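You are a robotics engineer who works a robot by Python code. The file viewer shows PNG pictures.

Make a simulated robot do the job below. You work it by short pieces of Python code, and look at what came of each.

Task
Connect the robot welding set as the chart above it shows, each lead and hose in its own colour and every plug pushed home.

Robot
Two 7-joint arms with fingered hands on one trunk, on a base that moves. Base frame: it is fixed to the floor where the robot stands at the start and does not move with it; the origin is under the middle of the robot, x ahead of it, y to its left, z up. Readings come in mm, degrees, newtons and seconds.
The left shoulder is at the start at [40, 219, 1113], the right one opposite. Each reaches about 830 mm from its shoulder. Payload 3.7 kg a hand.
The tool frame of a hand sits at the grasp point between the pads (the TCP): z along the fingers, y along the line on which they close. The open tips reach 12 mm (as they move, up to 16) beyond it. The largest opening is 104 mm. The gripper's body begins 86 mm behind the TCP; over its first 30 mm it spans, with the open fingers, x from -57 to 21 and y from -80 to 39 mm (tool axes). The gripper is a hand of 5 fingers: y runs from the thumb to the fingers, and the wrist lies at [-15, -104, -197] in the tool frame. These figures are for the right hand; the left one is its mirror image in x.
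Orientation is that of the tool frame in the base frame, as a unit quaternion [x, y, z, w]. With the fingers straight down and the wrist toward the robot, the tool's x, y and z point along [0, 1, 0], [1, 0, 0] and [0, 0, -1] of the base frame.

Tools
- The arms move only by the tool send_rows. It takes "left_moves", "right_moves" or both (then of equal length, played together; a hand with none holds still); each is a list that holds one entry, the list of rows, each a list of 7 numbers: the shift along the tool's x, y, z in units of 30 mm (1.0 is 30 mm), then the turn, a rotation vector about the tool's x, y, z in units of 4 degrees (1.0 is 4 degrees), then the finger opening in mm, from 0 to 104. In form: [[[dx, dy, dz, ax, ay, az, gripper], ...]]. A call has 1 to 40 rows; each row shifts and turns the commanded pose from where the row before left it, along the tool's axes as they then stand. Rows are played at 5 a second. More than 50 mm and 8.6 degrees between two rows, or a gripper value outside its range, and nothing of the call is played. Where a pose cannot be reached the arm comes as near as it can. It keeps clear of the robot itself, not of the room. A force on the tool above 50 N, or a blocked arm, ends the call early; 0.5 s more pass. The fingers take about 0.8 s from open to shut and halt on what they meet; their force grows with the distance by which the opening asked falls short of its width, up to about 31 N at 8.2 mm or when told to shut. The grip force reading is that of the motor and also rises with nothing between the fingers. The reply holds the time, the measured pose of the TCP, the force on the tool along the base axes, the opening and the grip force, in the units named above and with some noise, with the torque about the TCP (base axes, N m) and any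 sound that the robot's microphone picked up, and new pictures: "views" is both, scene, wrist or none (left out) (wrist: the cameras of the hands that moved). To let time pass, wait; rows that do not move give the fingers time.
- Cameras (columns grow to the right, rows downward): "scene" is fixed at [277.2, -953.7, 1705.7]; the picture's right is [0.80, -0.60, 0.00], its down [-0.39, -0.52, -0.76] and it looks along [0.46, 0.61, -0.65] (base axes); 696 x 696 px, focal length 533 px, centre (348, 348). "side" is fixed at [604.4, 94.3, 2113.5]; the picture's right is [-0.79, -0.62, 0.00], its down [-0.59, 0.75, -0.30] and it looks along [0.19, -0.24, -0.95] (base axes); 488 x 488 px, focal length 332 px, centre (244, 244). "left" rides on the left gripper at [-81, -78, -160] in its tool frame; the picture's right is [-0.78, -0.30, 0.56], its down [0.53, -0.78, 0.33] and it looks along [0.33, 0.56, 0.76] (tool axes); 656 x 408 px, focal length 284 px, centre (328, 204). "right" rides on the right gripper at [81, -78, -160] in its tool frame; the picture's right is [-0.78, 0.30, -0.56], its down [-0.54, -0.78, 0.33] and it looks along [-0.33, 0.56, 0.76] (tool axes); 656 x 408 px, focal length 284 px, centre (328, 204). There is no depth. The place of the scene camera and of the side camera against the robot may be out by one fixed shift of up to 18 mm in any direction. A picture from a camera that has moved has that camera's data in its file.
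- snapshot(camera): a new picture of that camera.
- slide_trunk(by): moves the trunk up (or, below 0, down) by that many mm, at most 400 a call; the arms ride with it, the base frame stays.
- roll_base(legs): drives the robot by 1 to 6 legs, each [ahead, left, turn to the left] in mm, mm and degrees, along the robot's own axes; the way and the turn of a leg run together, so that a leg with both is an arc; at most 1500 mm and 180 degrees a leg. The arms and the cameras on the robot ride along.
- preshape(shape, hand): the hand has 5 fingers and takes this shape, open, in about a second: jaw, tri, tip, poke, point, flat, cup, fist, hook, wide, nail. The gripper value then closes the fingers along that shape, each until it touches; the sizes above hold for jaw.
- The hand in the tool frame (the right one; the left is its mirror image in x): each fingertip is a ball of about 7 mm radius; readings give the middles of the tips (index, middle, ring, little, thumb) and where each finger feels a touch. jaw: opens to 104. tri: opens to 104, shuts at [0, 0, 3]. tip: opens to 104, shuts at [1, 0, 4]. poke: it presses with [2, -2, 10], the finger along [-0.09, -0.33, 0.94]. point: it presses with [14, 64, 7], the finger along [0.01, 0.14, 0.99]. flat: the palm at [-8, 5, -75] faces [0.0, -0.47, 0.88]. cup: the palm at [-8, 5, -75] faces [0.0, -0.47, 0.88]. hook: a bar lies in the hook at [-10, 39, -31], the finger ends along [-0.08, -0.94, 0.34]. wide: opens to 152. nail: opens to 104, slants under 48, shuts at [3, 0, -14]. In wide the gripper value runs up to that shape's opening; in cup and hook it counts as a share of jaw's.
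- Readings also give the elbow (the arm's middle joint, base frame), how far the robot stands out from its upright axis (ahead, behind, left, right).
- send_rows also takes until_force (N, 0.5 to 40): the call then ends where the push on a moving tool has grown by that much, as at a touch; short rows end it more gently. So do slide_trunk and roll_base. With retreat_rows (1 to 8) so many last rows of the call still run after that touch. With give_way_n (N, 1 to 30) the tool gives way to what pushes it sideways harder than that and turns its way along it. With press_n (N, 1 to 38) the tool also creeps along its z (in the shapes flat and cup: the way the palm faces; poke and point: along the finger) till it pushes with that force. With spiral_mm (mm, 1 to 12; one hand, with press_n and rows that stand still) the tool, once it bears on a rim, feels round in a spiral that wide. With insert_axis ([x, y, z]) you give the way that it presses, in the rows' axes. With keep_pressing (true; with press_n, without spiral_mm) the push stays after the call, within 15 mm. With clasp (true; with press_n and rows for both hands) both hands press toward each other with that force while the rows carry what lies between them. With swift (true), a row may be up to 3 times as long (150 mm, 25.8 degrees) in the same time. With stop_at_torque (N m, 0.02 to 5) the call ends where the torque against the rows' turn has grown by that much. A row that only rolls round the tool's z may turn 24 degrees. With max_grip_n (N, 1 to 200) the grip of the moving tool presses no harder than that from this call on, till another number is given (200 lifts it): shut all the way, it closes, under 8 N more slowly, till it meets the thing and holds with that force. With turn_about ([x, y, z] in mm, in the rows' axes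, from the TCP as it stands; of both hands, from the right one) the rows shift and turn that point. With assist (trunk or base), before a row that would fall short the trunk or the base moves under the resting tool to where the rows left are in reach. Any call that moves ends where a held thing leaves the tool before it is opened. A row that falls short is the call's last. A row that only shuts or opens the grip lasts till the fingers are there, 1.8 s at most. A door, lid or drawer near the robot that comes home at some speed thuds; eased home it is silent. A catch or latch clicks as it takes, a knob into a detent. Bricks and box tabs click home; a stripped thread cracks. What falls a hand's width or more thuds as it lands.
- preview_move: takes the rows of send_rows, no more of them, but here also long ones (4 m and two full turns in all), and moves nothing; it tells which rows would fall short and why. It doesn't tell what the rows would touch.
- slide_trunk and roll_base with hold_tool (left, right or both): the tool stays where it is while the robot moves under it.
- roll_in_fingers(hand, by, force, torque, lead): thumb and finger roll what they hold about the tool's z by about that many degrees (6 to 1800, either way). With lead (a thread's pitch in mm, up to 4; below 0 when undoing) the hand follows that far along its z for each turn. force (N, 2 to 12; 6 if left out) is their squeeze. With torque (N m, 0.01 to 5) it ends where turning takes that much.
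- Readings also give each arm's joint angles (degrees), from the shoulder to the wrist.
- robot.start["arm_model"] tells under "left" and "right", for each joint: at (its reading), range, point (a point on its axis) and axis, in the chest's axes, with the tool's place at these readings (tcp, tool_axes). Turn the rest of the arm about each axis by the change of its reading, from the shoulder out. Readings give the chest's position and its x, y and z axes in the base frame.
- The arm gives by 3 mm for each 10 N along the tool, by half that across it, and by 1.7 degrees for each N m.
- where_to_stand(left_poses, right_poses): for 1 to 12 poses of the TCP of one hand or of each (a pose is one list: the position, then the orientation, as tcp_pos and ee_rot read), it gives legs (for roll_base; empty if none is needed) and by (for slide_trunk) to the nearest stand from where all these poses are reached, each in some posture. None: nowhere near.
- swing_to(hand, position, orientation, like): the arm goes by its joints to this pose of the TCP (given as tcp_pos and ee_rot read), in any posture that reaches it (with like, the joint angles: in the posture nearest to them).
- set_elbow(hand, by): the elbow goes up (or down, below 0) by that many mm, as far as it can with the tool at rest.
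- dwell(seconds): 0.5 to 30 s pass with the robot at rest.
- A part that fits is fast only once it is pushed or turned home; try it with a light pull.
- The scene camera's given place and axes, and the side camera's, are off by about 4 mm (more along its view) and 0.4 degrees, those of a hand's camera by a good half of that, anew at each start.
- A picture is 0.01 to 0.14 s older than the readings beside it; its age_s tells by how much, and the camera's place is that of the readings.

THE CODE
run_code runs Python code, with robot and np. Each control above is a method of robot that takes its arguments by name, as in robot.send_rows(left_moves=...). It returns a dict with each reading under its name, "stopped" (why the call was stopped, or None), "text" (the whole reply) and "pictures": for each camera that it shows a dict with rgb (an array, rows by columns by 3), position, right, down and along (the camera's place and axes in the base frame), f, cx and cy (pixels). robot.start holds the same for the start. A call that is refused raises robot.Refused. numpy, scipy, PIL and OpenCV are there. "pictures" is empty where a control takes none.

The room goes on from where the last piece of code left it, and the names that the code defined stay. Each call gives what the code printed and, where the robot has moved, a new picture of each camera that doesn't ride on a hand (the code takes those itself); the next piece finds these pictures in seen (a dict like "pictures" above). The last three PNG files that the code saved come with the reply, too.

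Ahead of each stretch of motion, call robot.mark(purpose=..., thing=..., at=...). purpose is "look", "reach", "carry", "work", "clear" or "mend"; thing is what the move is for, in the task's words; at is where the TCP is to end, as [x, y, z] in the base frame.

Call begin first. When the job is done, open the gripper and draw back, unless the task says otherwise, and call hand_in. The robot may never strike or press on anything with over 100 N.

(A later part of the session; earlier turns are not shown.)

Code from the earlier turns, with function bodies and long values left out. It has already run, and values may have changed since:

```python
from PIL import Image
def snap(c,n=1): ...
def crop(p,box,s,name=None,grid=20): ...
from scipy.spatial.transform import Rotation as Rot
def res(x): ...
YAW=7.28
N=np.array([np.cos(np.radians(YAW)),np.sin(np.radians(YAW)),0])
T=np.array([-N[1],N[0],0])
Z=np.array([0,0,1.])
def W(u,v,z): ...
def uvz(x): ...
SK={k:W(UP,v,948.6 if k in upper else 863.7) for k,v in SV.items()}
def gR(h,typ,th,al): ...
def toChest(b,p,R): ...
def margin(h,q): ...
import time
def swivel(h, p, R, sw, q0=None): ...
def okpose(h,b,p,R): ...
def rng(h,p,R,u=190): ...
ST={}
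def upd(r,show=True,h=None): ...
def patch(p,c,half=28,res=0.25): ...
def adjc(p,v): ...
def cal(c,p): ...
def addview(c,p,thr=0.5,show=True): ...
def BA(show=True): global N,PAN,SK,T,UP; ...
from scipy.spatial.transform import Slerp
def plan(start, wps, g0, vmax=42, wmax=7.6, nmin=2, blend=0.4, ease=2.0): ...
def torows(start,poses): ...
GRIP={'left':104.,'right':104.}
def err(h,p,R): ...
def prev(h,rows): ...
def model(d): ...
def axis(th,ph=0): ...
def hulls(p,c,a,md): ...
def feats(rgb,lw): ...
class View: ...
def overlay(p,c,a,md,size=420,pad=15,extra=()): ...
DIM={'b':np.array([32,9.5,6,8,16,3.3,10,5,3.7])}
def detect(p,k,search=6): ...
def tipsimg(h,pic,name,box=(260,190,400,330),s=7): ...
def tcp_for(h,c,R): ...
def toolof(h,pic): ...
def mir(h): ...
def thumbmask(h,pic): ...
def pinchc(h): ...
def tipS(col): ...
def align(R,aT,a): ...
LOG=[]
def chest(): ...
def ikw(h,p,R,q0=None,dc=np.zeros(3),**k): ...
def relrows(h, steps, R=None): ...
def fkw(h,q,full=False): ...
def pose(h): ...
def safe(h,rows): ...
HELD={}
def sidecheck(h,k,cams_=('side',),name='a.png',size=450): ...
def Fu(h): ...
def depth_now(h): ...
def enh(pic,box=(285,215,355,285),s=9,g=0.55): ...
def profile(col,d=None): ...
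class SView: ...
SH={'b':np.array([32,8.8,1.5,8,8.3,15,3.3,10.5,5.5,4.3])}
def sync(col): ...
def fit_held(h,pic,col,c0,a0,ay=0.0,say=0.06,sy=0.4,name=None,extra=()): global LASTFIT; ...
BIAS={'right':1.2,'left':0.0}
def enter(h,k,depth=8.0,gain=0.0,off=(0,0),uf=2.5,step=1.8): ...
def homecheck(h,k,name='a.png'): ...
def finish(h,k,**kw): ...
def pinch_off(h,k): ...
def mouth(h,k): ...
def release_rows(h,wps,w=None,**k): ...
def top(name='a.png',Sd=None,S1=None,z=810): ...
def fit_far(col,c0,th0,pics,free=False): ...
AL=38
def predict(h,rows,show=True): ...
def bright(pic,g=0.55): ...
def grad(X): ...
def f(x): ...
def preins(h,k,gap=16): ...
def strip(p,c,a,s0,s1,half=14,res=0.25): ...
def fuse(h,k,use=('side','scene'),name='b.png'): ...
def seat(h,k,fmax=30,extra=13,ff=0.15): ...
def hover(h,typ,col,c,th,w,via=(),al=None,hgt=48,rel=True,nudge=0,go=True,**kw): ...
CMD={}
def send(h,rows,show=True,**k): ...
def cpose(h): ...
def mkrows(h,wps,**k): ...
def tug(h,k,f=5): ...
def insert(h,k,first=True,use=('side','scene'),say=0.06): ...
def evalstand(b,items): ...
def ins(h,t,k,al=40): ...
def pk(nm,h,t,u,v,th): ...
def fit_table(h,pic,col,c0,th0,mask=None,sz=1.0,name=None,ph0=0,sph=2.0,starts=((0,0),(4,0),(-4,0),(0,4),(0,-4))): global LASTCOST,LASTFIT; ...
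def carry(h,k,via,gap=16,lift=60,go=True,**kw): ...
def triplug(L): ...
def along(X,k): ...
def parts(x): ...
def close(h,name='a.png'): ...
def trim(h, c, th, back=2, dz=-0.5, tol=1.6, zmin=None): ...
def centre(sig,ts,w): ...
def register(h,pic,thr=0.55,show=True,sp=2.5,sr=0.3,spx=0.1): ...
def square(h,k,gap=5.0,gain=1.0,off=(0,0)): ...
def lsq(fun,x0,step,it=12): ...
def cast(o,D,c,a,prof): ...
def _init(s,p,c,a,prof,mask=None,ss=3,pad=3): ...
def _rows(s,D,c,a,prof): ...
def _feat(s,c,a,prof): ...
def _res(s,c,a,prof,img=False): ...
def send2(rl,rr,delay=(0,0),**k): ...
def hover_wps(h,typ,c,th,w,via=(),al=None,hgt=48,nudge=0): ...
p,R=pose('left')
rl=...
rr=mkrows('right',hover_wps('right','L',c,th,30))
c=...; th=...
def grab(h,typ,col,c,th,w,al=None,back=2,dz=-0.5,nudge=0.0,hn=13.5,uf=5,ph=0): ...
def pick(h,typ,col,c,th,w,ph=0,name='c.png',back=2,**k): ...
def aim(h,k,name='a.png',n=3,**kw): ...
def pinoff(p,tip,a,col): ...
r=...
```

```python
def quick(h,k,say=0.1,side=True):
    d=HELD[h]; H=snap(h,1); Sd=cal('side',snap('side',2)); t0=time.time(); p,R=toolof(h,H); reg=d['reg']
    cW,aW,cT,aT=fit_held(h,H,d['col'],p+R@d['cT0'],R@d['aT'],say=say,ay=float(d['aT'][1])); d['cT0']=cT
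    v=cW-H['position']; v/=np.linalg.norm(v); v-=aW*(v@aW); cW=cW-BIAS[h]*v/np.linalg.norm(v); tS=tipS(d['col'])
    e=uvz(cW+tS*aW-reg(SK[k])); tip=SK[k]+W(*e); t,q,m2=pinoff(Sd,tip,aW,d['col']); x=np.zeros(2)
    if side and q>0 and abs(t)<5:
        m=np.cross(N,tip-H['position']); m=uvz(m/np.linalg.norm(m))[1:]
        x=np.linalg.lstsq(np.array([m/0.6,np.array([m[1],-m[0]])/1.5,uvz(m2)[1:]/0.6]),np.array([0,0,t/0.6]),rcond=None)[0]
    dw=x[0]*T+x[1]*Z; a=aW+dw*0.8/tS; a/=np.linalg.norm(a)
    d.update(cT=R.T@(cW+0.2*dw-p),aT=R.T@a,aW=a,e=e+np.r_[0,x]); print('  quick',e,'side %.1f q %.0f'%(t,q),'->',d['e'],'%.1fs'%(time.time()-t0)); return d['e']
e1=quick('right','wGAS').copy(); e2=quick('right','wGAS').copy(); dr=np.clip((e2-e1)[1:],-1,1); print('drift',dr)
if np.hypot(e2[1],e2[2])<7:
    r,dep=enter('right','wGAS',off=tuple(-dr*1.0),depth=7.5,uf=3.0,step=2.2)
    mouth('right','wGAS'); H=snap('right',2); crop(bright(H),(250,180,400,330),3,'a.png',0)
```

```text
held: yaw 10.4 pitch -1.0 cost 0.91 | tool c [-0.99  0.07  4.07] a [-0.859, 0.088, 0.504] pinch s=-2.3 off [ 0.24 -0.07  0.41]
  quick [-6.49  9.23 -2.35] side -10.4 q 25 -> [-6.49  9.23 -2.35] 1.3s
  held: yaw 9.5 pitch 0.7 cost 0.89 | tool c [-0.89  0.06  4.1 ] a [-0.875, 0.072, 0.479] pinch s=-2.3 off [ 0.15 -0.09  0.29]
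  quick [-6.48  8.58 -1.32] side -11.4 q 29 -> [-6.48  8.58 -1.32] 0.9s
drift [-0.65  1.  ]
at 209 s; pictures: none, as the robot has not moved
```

```python
def centre(sig,ts,w,lim=7):
    n=int(4*w/0.25); t=np.arange(-n,n+1)*0.25; k=np.exp(-0.5*(t/w)**2)*(1-(t/w)**2)
    r=np.convolve(np.pad(sig,n,mode='edge'),k,'valid'); r2=np.where(np.abs(ts)<lim,r,-1e9); i=r2.argmax()
    return ts[i]+0.25*np.clip(0.5*(r[i-1]-r[i+1])/(r[i-1]-2*r[i]+r[i+1]),-1,1),r[i]/np.abs(k).sum()*2
def pinoff(p,tip,a,col):
    Lp,Rp=DIM[col][4],DIM[col][5]; S_,ts,m=strip(p,tip,a,-min(Lp-4,10),-2.5,half=Rp+20)
    t,q=centre(S_[:,0]-S_[:,2],ts,Rp+0.8,13)
    if p['f']<400: t-=np.interp(tip@T,[-700,-500,-150,200],[0.8,0.1,-0.6,-0.9])
    return t,(q if q>22 else 0),m
def quick(h,k,cams_=('side',),name=None,newreg=False):
    # hand picture for the plug's rear and its plane, fixed cameras for the pin, the pinch for the depth
    d=HELD[h]; col=d['col']; H=snap(h,2); ext=[cal(c_,snap(c_,3)) for c_ in cams_]; p,R=toolof(h,H); pc=cal(h,H); LOG.append(('pre '+k,H,dict(ST)))
    if newreg: d['reg']=register(h,H)
    sh=d['reg'](SK[k])-SK[k]; pf=profile(col); tS=tipS(col); pin=p+R@pinchc(h); tm=thumbmask(h,H); a0=R@d['aT']
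    x=np.r_[p+R@d.get('cT0',d['cT']),np.degrees(np.arctan2(a0[1],a0[0])),np.degrees(np.arcsin(a0[2]))]
    def true(x):
        a=axis(x[3],x[4]); v=x[:3]-H['position']; v-=a*(v@a); return x[:3]-BIAS[h]*v/np.linalg.norm(v),a
    for rep in range(3):
        c,a=true(x); con=[]
        for q_ in ext:
            t,q,m=pinoff(q_,c+tS*a-sh,a,col)
            if q>0: con.append((m,(c+(tS-6)*a)@m+t,0.45 if q_['f']<400 else 0.3,t,q))
        V=SView(pc,x[:3],a,pf,tm,pad=3)
        def fun(x):
            c,a=true(x); dd=pin-x[:3]; dd-=a*(dd@a)
            return np.r_[V.res(x[:3],a,pf),np.repeat([dd@R[:,1]/0.4,(a@R[:,1]-d['aT'][1])/(0.15 if con else 0.04)],25),np.repeat([((c+(tS-6)*a)@m-b)/s for m,b,s,_,_ in con],60)]
        x0=x.copy(); x,cst=lsq(fun,x,[.25,.25,.25,.7,.7],5)
        if np.abs(x-x0).max()<0.4 and rep: break
    c,a=true(x); e=uvz(c+tS*a-sh-SK[k]); d.update(cT0=R.T@(x[:3]-p),cT=R.T@(c-p),aT=R.T@a,aW=a,e=e)
    print('  tip-socket',e,'yaw %.1f pitch %.1f cost %.2f'%(x[3]-YAW,x[4],cst),'alpha %.0f'%np.degrees(np.arcsin(d['aT'][2])),'aT',d['aT'],'pin res',[(round(float(c_[3]),1),int(c_[4])) for c_ in con])
    if name: Image.fromarray(np.hstack([V.show(x[:3],a,pf,204),np.vstack([overlay(q_,c-sh,a,model(DIM[col]),size=204,pad=16,extra=[SK[k]]) for q_ in (ext*2)[:2]]),H['rgb']])).save(name)
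    return e
d=HELD['right']; d['aT']=np.array([-0.92,-0.08,0.38]); d['aT']/=np.linalg.norm(d['aT'])
e1=quick('right','wGAS').copy(); e2=quick('right','wGAS',name='b.png').copy(); dr=np.clip((e2-e1)[1:],-0.7,0.7); print('drift',dr)
if np.hypot(e2[1],e2[2])<10 and np.abs(e2-e1).max()<2:
    r,dep=enter('right','wGAS',off=tuple(-dr),depth=6.5,uf=3.0,step=2.2,gain=0.25)
    mouth('right','wGAS'); H=snap('right',2); crop(bright(H),(250,180,400,330),3,'a.png',0)
```

```text
tip-socket [-7.27  0.01 10.35] yaw -1.5 pitch 15.9 cost 0.73 alpha 13 aT [-0.97 -0.11  0.23] pin res [(-0.2, 51)]
  tip-socket [-7.26 -0.05 10.28] yaw -1.6 pitch 15.8 cost 0.70 alpha 13 aT [-0.97 -0.11  0.23] pin res [(-0.1, 51)]
drift [-0.06 -0.06]
at 209 s; pictures: b.png
```

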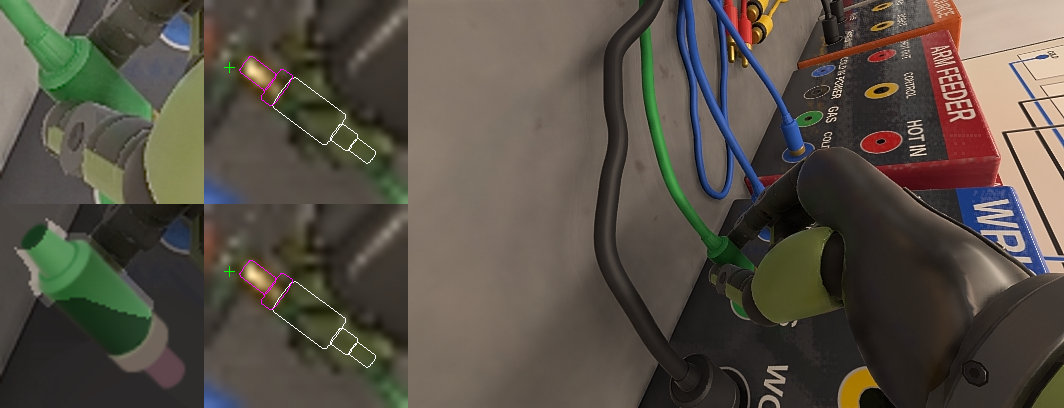

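```python
square('right','wGAS',gap=3.5,gain=0.62,off=(0,-1.0))
t0=time.time(); e=quick('right','wGAS'); print(time.time()-t0)
if np.hypot(e[1],e[2])<4.5 and e[0]<-1:
    r,dep=enter('right','wGAS',off=(0,-0.8),depth=6.5,uf=3.0,step=2.0)
    mouth('right','wGAS')
e=quick('right','wGAS',name='b.png')
```

```text
tip-socket [-4.14  3.49  3.91] yaw 7.7 pitch 12.4 cost 0.53 alpha 7 aT [-0.99  0.04  0.12] pin res [(0.1, 46)]
9.077683925628662
  tip-socket [-4.23  3.46  5.33] yaw 6.8 pitch 14.6 cost 0.52 alpha 5 aT [-1.    0.02  0.09] pin res [(-0.1, 44)]
at 212 s; pictures: scene, side, b.png
```

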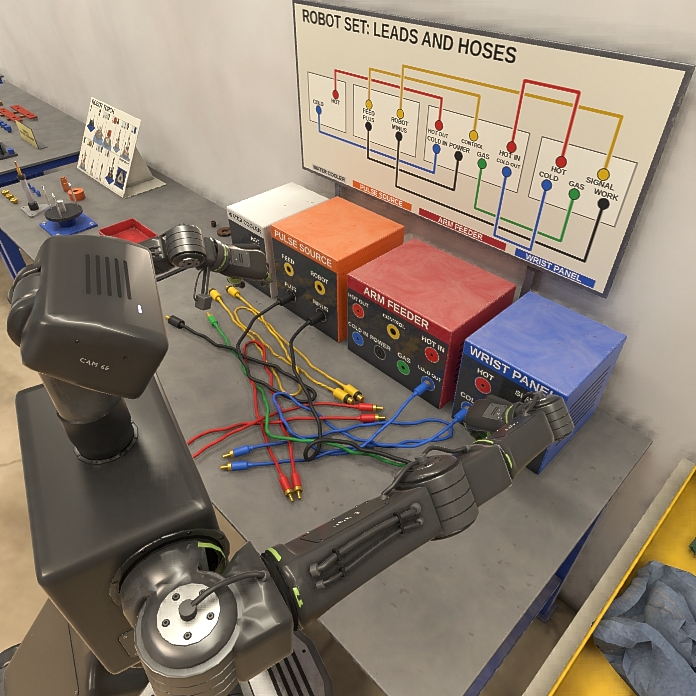

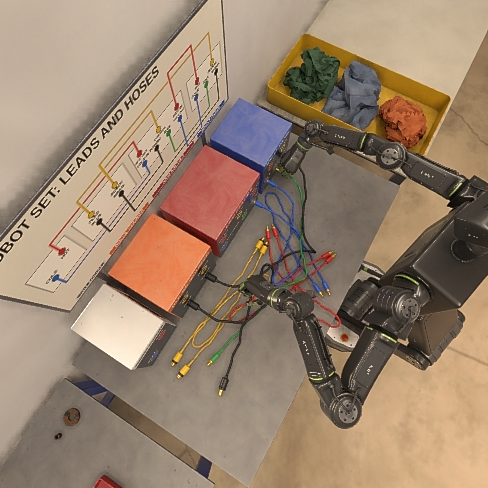

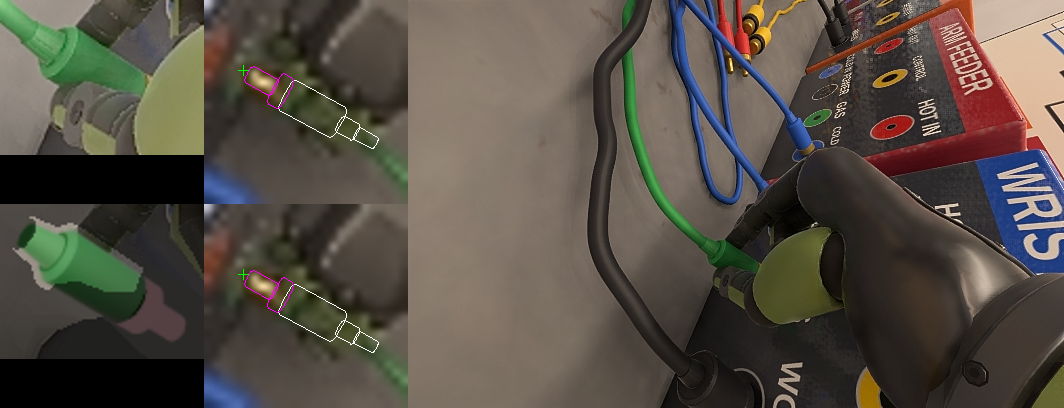

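```python
def place_pinch(h,k,pitch,gap,R2,n=5,off=(0,0),yaw=0):
    d=HELD[h]; p,R=pose(h); pin=pinchc(h); L=tipS(d['col'])+(d['cT']-pin)@d['aT']; lat=d['cT']-pin-((d['cT']-pin)@d['aT'])*d['aT']
    tgt=d['reg'](SK[k])+off[0]*T+off[1]*Z-gap*N-L*axis(YAW+yaw,pitch)-R@lat; sl=Slerp([0,1],Rot.from_matrix([R,R2])); p0=p+R@pin; poses=[]
    for i in range(n):
        l=(1-np.cos(np.pi*(i+1)/n))/2; Rk=sl(l).as_matrix(); poses.append((p0+(tgt-p0)*l-Rk@pin,Rk,0))
    c0=p+R@d['cT0']-p0; r=send(h,torows((p,R),poses),show=False)
    d['aT']=R2.T@axis(YAW+yaw,pitch); d['cT0']=pin+R2.T@c0; return r
p,R=pose('right'); print('hand z',uvz(R[:,2]),'y',uvz(R[:,1]))
robot.mark(purpose="mend",thing="green hose plug, start it at a slant",at=list(SK['wGAS']-47*N-9*Z))
place_pinch('right','wGAS',17,7,gR('right','L',YAW+1,31))
e=quick('right','wGAS',newreg=True); e=quick('right','wGAS',name='b.png')
```

```text
hand z [ 0.33  0.06 -0.94] y [-0.1   0.99  0.03]
  reg ['HOTOUT', 'COLDIN', 'POWER', 'CONTROL', 'fGAS', 'HOTIN'] [-0.62 -0.54 -0.02] [ 0.1  -0.04 -0.15] sd [0.5 0.5 0.2] rms 0.05
  tip-socket [-10.65  -0.38  10.77] yaw -3.3 pitch 29.9 cost 0.84 alpha 1 aT [-1.   -0.07  0.02] pin res [(-0.1, 29)]
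  tip-socket [-10.34  -0.6   10.52] yaw -4.0 pitch 30.0 cost 0.84 alpha 1 aT [-1.   -0.08  0.02] pin res [(-0.1, 27)]
at 218 s; pictures: scene, side, b.png
```

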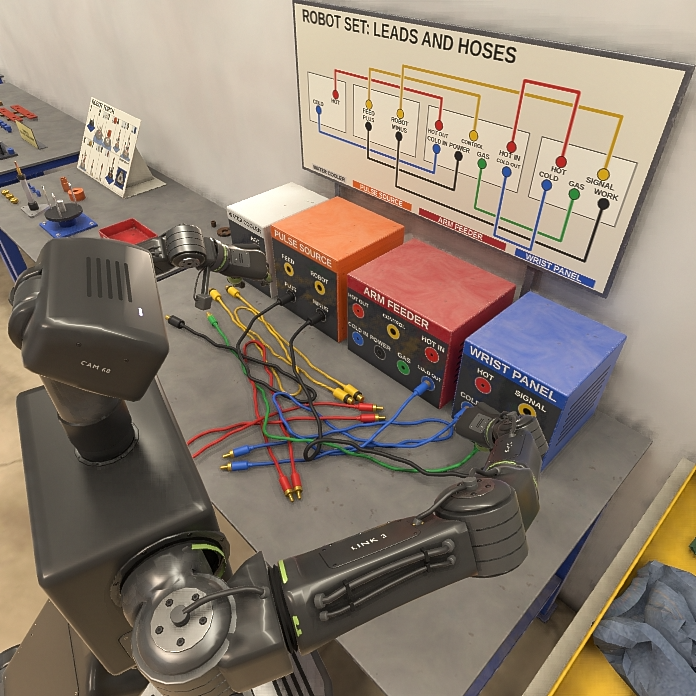

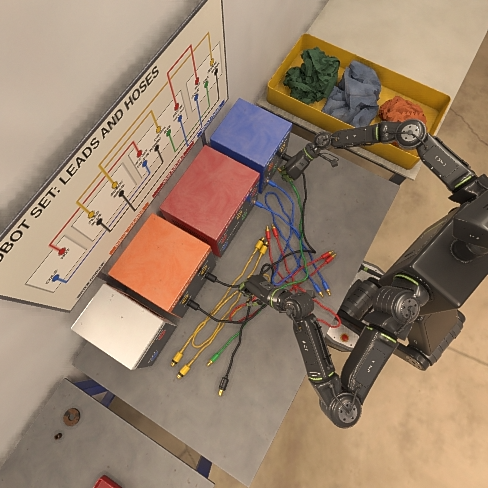

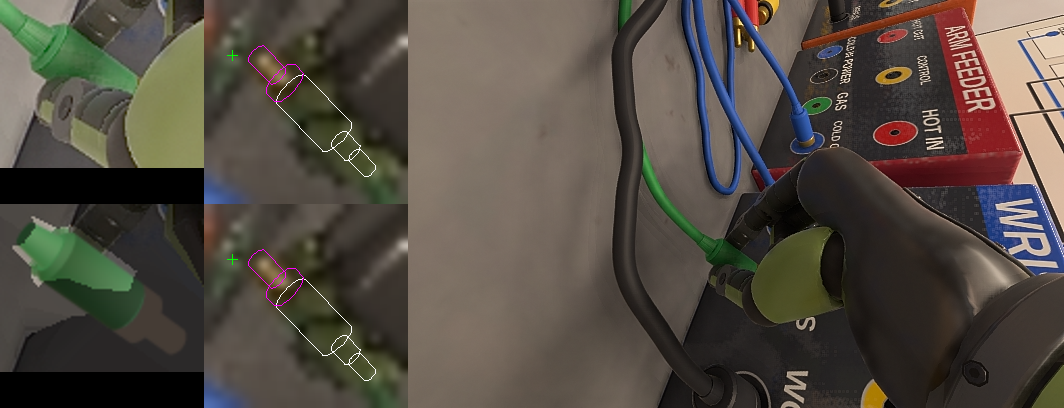

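```python
import inspect
top('top.png')
H=snap('right',2); Image.fromarray(H['rgb']).resize((1312,816),Image.LANCZOS).save('h.png')
S=snap('scene',2); Image.fromarray(S['rgb']).resize((1392,1392),Image.LANCZOS).save('s.png')
```

```text
at 218 s; pictures: top.png, h.png, s.png
```

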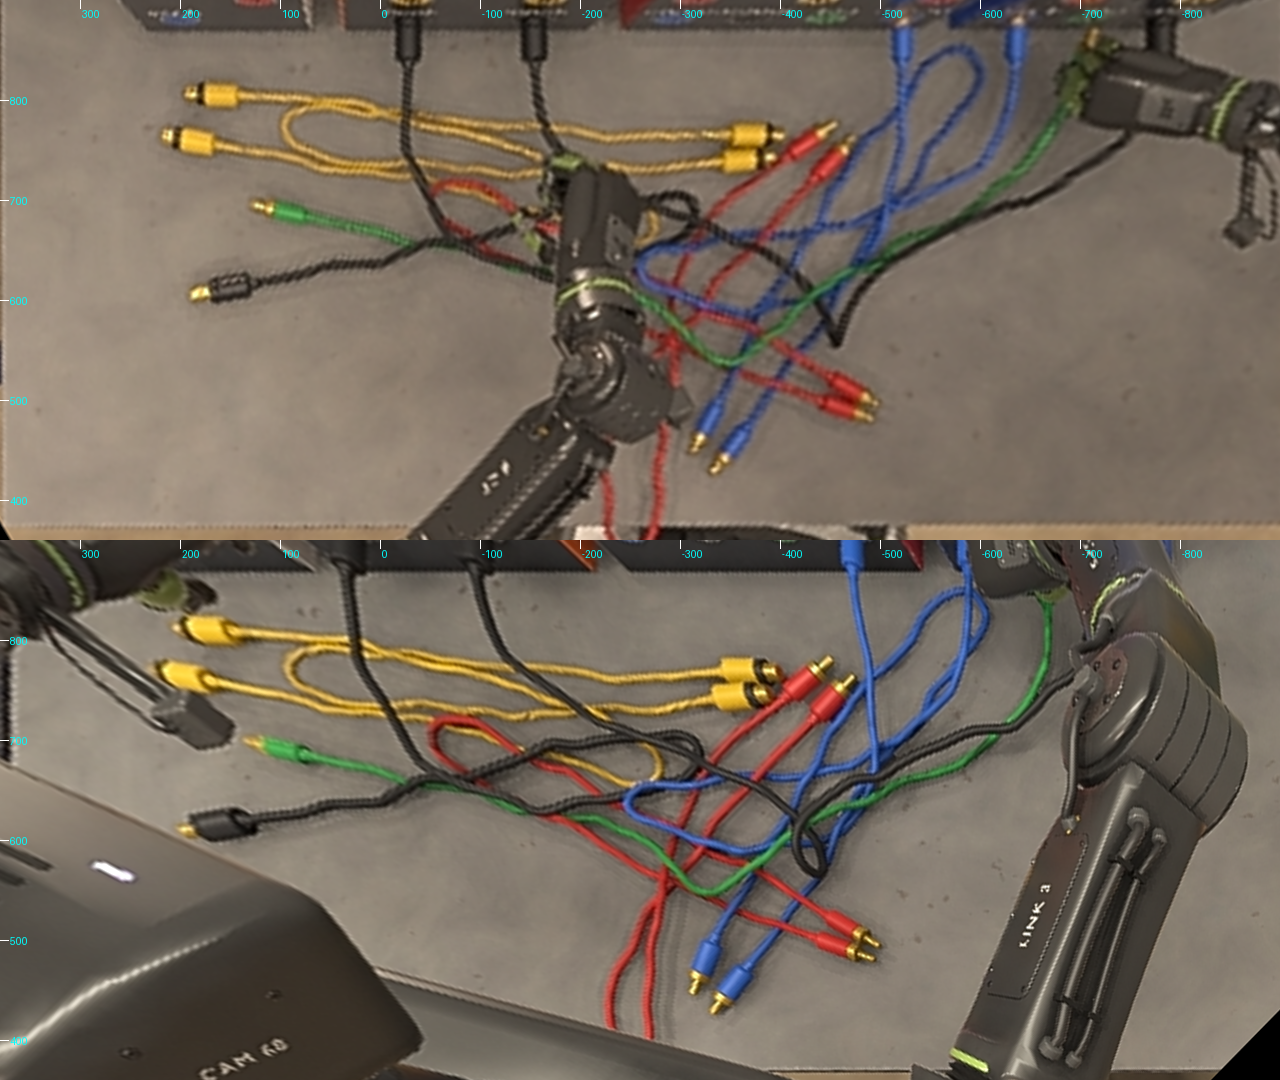

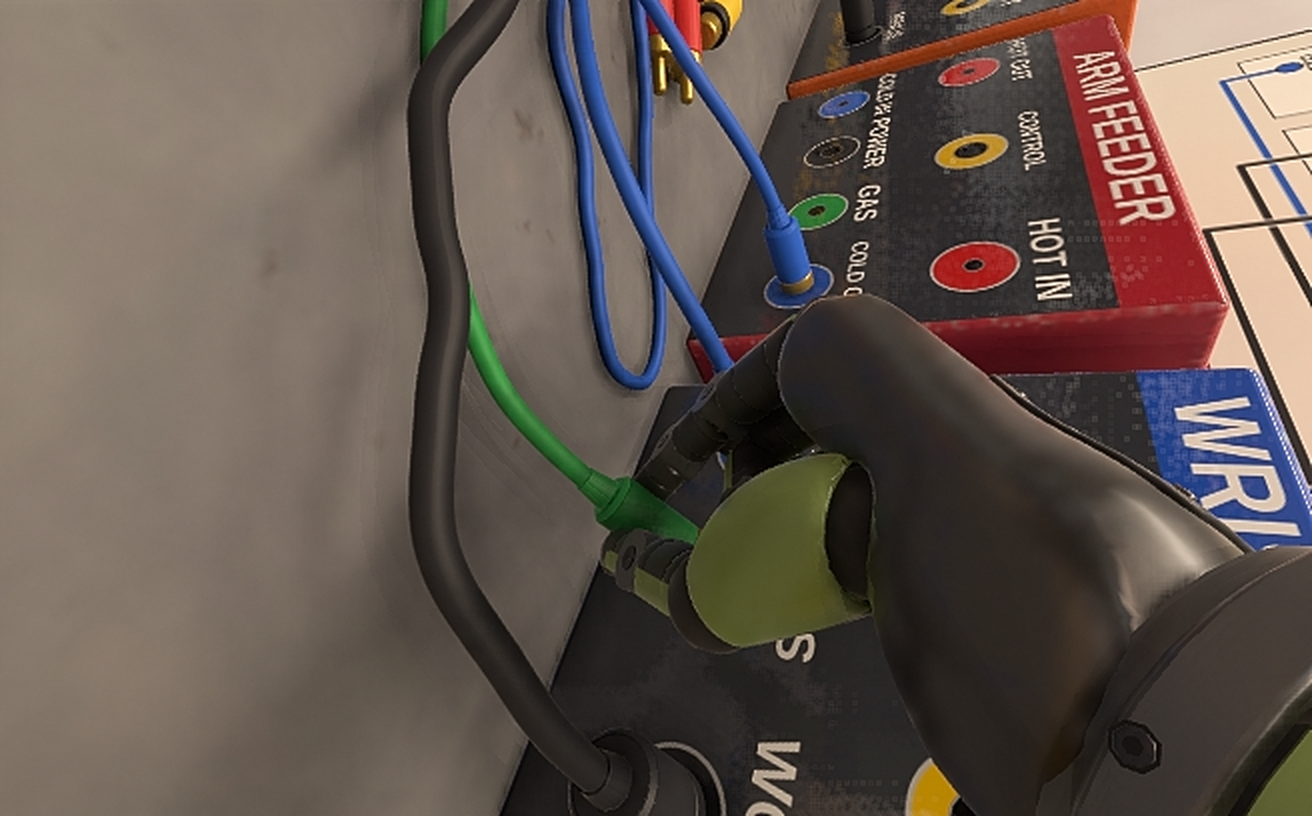

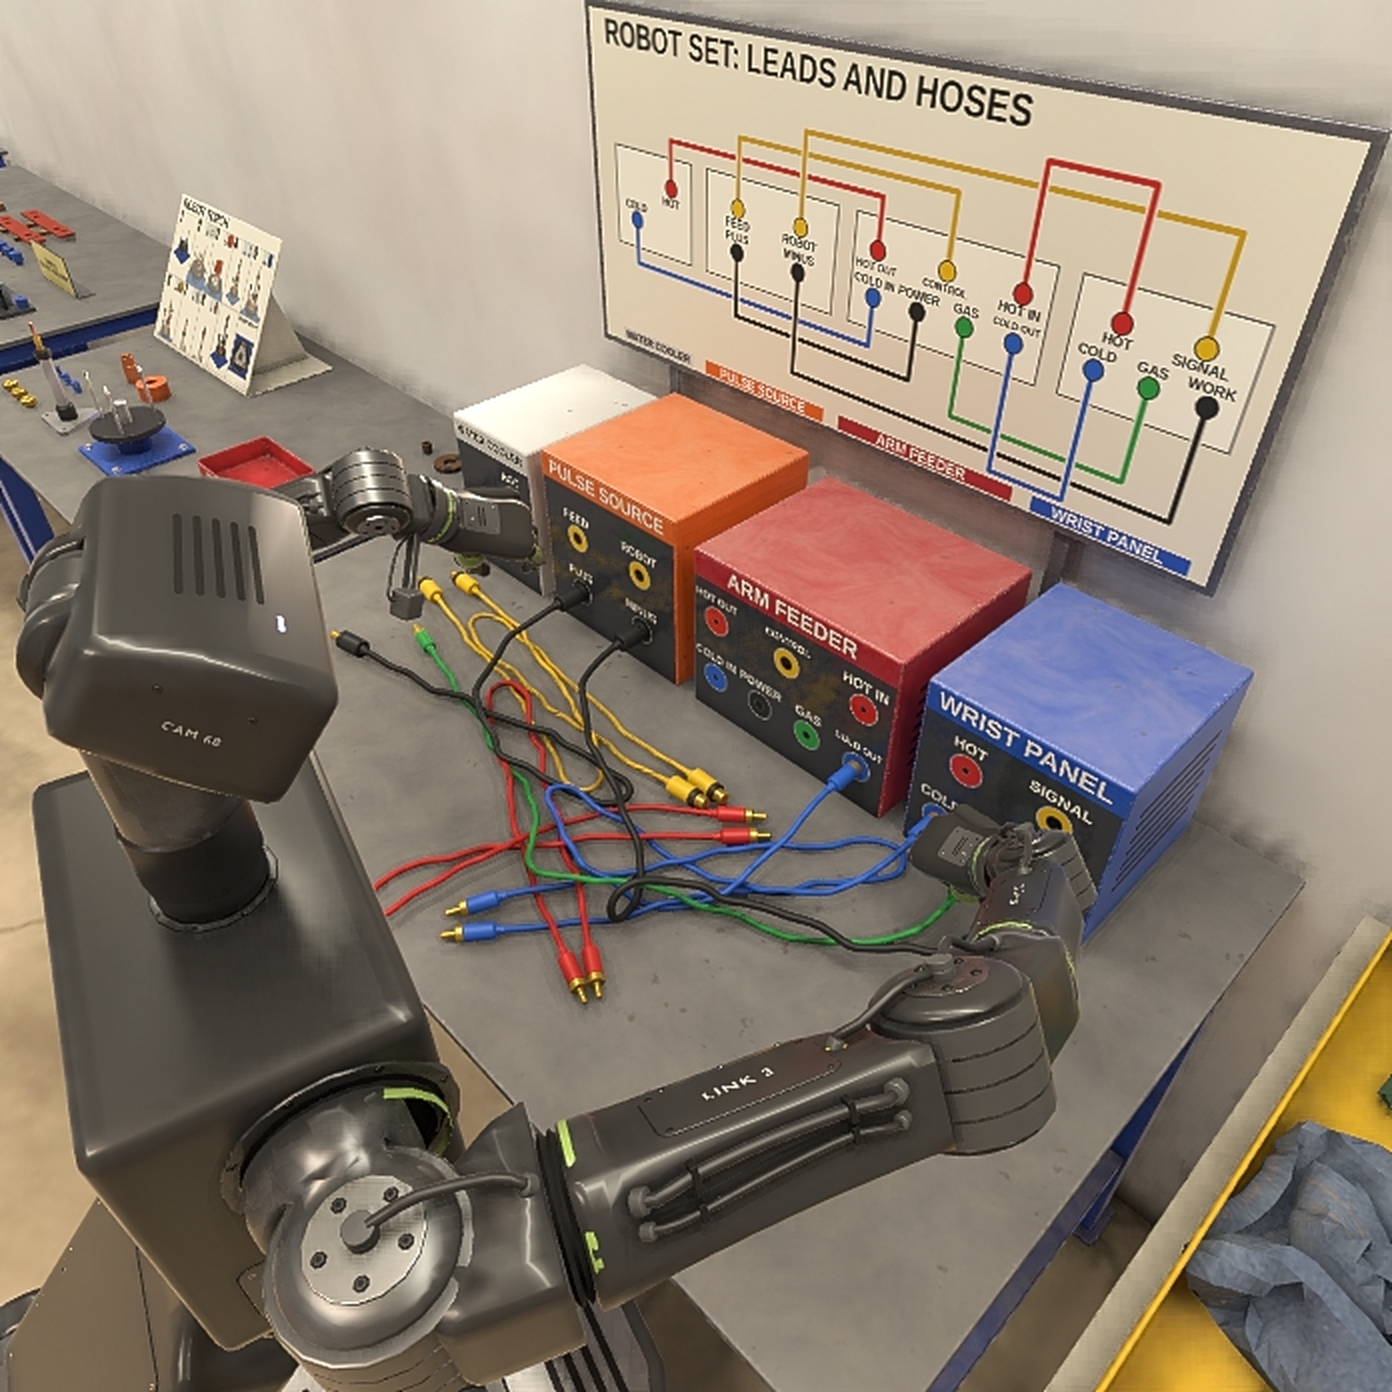

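```python
print(DIM); print(SH); print(BIAS)
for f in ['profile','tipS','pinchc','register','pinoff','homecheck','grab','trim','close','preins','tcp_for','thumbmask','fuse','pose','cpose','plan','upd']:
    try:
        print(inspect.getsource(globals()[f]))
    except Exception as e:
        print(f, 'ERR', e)
e=quick('right','wGAS',name='b.png',newreg=True)
p,R=pose('right'); print(uvz(p),uvz(R[:,0]),uvz(R[:,1]),uvz(R[:,2]))
print(np.array(ST['right_fingertips']), ST['right_contact_force'])
```

```text
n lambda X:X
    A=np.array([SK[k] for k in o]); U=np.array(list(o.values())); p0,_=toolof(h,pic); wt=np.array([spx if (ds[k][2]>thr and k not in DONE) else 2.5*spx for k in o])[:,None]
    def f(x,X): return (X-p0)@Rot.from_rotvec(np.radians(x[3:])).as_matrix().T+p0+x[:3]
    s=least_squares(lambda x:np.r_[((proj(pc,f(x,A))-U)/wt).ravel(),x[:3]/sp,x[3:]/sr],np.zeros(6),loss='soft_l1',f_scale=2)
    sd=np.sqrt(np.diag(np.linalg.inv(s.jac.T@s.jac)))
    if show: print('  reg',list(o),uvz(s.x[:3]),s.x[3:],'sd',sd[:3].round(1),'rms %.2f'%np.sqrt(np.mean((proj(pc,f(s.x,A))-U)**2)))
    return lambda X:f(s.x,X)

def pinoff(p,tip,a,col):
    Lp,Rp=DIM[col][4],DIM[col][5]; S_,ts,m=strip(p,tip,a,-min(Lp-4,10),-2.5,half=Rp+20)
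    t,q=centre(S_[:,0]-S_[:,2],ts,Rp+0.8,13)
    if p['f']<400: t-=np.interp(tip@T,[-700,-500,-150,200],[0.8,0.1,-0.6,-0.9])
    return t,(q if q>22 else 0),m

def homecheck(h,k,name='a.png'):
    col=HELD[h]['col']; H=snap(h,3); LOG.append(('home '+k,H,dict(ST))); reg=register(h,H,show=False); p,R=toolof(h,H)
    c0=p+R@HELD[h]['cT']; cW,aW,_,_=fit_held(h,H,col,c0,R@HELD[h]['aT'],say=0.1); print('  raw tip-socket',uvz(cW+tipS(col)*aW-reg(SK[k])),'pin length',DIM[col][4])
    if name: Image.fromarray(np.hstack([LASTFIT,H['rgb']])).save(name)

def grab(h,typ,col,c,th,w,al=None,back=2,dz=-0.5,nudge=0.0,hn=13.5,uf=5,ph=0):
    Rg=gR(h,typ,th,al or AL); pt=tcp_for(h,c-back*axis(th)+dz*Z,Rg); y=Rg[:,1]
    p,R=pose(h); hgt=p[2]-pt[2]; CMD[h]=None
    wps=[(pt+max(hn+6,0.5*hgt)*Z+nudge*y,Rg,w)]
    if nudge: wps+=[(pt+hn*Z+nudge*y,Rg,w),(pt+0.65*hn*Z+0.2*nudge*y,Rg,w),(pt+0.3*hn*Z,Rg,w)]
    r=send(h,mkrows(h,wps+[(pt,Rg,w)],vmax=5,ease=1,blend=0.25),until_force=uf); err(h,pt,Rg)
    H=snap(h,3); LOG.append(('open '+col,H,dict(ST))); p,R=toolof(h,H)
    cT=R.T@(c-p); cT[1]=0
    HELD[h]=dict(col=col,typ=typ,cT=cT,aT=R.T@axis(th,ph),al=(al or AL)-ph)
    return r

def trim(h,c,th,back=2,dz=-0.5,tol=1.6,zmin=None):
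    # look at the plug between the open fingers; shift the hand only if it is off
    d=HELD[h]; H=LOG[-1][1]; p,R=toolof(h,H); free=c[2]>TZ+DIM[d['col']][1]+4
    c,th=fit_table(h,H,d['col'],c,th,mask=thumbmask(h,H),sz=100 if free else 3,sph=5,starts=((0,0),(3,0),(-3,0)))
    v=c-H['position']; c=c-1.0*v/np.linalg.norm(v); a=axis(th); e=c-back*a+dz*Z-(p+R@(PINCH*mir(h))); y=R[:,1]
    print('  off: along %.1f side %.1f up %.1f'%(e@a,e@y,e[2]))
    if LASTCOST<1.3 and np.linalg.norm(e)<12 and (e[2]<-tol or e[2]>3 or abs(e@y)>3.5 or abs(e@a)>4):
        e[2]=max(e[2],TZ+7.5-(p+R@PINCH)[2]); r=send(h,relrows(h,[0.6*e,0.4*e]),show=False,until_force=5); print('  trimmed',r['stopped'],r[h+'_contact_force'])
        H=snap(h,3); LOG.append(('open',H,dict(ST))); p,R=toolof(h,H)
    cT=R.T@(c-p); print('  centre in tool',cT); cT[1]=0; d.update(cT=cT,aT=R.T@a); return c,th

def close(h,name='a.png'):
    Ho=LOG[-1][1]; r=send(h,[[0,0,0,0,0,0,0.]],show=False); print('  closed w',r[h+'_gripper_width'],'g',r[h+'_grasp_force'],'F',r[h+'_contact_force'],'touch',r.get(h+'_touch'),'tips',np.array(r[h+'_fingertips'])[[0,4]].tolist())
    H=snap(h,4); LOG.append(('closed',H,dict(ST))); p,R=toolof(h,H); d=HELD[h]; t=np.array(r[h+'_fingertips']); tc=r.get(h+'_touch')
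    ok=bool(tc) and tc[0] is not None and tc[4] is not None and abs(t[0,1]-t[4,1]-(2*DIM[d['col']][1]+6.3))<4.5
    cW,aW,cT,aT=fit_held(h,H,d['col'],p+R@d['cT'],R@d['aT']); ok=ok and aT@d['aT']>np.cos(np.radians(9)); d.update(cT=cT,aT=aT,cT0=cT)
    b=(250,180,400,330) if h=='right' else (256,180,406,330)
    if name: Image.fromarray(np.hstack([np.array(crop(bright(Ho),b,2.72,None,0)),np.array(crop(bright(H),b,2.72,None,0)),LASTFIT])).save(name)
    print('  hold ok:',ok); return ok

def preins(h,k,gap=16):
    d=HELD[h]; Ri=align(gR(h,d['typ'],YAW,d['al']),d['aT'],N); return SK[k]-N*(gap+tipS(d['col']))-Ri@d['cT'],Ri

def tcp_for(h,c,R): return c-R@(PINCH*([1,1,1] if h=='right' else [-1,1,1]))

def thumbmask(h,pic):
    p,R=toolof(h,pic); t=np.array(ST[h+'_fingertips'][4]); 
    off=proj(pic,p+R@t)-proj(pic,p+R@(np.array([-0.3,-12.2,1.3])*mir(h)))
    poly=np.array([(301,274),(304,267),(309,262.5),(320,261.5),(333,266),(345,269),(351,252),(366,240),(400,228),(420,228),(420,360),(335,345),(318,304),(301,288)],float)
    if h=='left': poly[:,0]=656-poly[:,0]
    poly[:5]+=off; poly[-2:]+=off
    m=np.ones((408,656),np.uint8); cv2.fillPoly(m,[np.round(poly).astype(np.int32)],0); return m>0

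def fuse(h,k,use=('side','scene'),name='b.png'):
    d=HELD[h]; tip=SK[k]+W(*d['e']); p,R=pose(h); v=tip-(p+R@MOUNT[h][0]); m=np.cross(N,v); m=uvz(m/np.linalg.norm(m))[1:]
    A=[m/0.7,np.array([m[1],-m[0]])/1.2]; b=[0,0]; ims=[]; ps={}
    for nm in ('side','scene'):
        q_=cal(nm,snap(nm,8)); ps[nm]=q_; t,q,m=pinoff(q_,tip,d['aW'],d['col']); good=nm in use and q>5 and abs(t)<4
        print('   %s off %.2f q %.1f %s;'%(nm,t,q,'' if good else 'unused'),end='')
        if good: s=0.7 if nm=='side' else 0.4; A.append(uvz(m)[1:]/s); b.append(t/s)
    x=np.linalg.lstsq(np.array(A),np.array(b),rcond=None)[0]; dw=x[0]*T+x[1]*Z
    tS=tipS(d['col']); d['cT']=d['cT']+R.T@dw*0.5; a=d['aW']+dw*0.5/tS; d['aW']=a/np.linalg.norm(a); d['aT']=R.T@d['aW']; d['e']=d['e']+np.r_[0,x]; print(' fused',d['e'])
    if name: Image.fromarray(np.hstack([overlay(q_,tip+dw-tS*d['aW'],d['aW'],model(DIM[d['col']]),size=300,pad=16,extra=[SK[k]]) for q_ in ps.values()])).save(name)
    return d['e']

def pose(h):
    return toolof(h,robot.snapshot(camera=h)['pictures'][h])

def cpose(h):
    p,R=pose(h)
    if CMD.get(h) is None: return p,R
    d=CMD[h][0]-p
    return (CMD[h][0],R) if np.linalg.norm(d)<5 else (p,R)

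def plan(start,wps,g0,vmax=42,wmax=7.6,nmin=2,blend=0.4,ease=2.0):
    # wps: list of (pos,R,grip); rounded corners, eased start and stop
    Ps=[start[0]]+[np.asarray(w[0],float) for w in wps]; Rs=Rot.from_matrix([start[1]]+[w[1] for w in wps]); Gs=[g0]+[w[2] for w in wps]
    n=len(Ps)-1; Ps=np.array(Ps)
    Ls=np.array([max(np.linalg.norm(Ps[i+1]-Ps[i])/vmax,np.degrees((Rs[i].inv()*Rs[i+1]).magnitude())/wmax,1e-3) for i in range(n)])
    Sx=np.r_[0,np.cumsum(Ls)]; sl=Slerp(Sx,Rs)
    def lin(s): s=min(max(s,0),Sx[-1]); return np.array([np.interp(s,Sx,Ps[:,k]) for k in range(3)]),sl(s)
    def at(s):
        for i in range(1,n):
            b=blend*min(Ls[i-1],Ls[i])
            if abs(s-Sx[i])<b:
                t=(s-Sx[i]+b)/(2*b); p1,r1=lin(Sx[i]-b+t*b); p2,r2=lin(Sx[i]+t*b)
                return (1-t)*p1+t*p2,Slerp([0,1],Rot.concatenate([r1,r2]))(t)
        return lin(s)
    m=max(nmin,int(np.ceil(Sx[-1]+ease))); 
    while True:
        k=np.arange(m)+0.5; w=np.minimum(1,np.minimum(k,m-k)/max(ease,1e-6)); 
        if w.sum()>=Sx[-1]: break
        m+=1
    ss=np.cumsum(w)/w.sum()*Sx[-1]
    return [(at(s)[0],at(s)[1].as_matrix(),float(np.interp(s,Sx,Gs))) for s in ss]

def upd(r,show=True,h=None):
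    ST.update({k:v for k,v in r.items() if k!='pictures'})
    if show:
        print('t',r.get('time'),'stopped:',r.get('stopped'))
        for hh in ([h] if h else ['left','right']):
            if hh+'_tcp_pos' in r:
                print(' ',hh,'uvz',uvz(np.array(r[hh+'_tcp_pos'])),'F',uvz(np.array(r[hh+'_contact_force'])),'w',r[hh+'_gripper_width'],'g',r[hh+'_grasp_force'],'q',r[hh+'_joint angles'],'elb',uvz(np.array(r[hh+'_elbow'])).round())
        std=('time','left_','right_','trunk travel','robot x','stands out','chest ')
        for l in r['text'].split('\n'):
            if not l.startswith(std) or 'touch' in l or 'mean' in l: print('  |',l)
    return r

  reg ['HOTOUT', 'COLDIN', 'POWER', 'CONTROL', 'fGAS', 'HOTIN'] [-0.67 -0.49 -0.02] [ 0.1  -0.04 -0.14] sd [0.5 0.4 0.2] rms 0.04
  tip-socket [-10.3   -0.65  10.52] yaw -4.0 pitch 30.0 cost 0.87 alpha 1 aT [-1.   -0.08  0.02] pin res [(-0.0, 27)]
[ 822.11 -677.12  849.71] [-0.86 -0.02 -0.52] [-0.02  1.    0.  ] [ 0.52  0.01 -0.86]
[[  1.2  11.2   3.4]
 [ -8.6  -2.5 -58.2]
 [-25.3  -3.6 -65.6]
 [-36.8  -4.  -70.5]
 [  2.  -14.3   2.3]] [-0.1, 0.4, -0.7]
at 218 s; pictures: b.png
```

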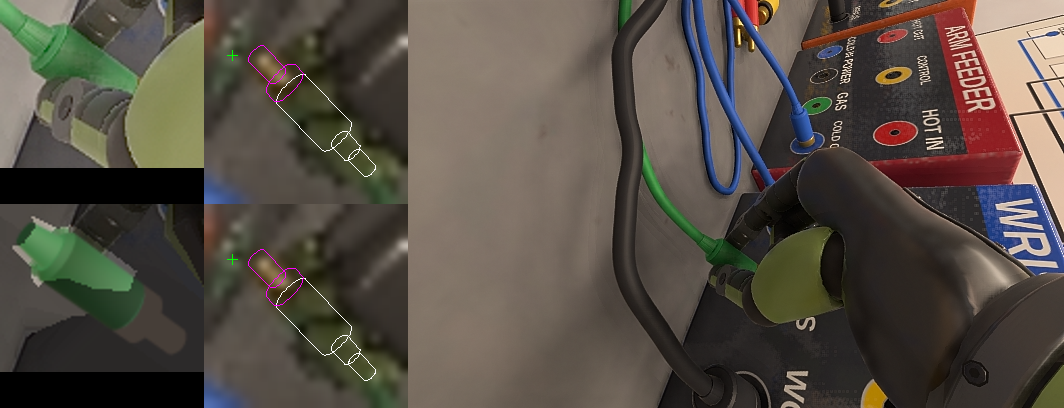

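```python
print(DIM['g'],tipS('g'),pinchc('right'))
h='right';k='wGAS'
def slant_to(h,k,pitch,gap,off=(0,0),n=4,yaw=0):
    d=HELD[h]; p,R=pose(h); tipT=d['cT']+tipS(d['col'])*d['aT']; S_=d['reg'](SK[k])+off[0]*T+off[1]*Z
    R2=align(R,d['aT'],axis(YAW+yaw,pitch)); sl=Slerp([0,1],Rot.from_matrix([R,R2])); t0=p+R@tipT; t1=S_-gap*N; poses=[]
    for i in range(n):
        l=(1-np.cos(np.pi*(i+1)/n))/2; Rk=sl(l).as_matrix(); poses.append((t0+(t1-t0)*l-Rk@tipT,Rk,0))
    return send(h,torows((p,R),poses),show=False)
robot.mark(purpose="mend",thing="bring the green plug's tip to the wrist panel GAS socket",at=list(SK[k]-45*N-12*Z))
r=slant_to(h,k,19,4.5,off=(0,1.0),n=5)
e=quick(h,k,name='b.png',newreg=True); print(r['time'],r[h+'_contact_force'])
```

```text
[32.7   8.95  7.    8.95 16.3   4.8  10.6   4.76  3.5 ] 39.650000000000006 [ 1.6  -1.55  2.85]
  reg ['HOTOUT', 'COLDIN', 'POWER', 'CONTROL', 'fGAS', 'HOTIN'] [ 0.55  0.29 -0.06] [ 0.08  0.   -0.12] sd [0.4 0.4 0.2] rms 0.03
  tip-socket [-6.21  0.44  4.25] yaw -0.3 pitch 22.6 cost 0.73 alpha -3 aT [-1.   -0.08 -0.04] pin res [(-0.1, 27)]
219.5 [0.6, 0.7, 0.4]
at 220 s; pictures: scene, side, b.png
```

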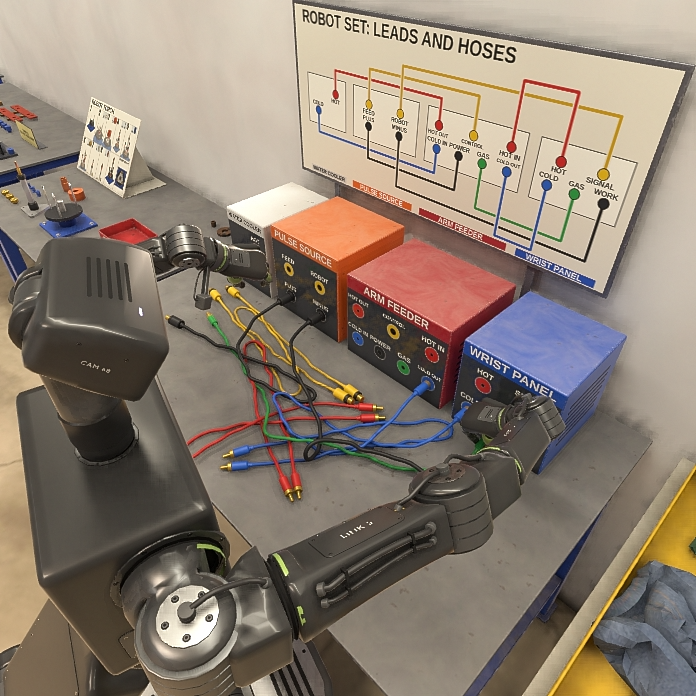

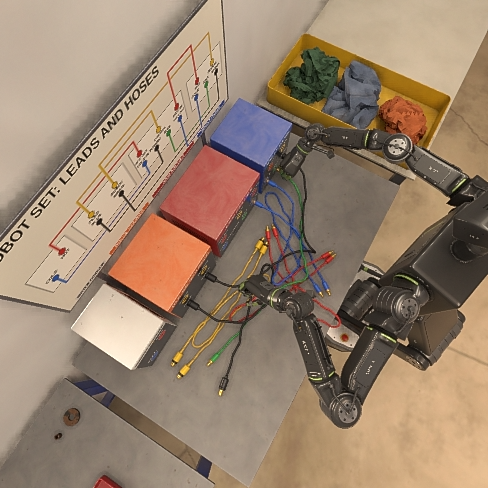

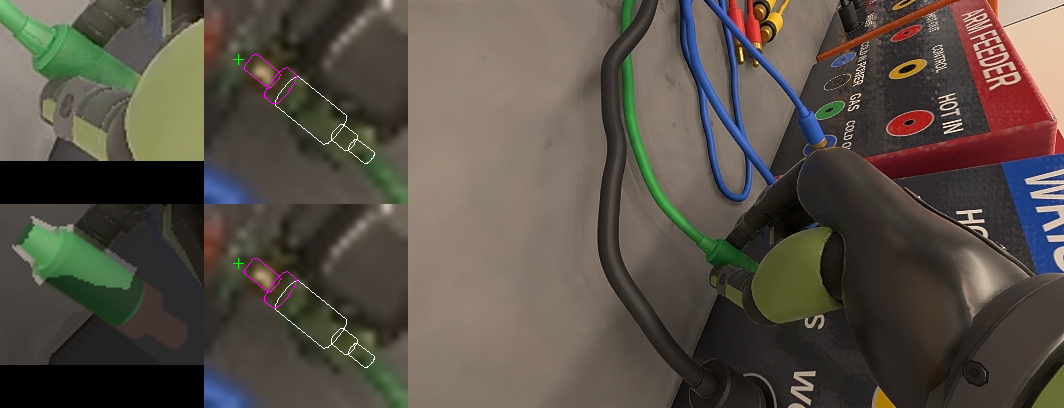

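```python
r,dep=enter(h,k,depth=6.5,gain=0,off=(0,1.2),uf=2.5,step=1.6)
mouth(h,k)
e=quick(h,k,name='b.png',newreg=True)
```

```text
t 221.8 stopped: None
  right uvz [ 832.03 -679.31  846.6 ] F [-0.5   0.06 -0.4 ] w 9.3 g 30.6 q [79.6, -9.1, -118.1, 1.7, -21.9, 71.0, 63.3] elb [ 498. -751. 1084.]
  | right_touch: [[0.8, 8.2, 3.2], -, -, -, [-0.2, -9.2, 3.3]]
  | right hand out of reach, approached as far as the arm can: row 7 (row 7: joint 4 at its end (1 is at the shoulder); short by 4.0 mm and 0.0 degrees)
  | right joints allow a turn about the tool's z of: [0.0, 0.0]
  depth/offset by hand pose [ 1.43  0.14 -0.85]
  F [-0.5   0.06 -0.4 ] moment about mouth [0.001, 0.001, -0.061] tips [[1.3, 10.5, 4.4], [0.3, -13.1, 3.4]]
  reg ['HOTOUT', 'POWER', 'CONTROL', 'fGAS', 'HOTIN'] [-0.56  0.7  -1.02] [ 0.1   0.07 -0.04] sd [0.4 0.4 0.2] rms 0.03
  tip-socket [0.35 1.31 2.31] yaw 1.5 pitch 26.1 cost 0.54 alpha -6 aT [-0.99 -0.05 -0.1 ] pin res [(-0.1, 30)]
at 222 s; pictures: scene, side, b.png
```

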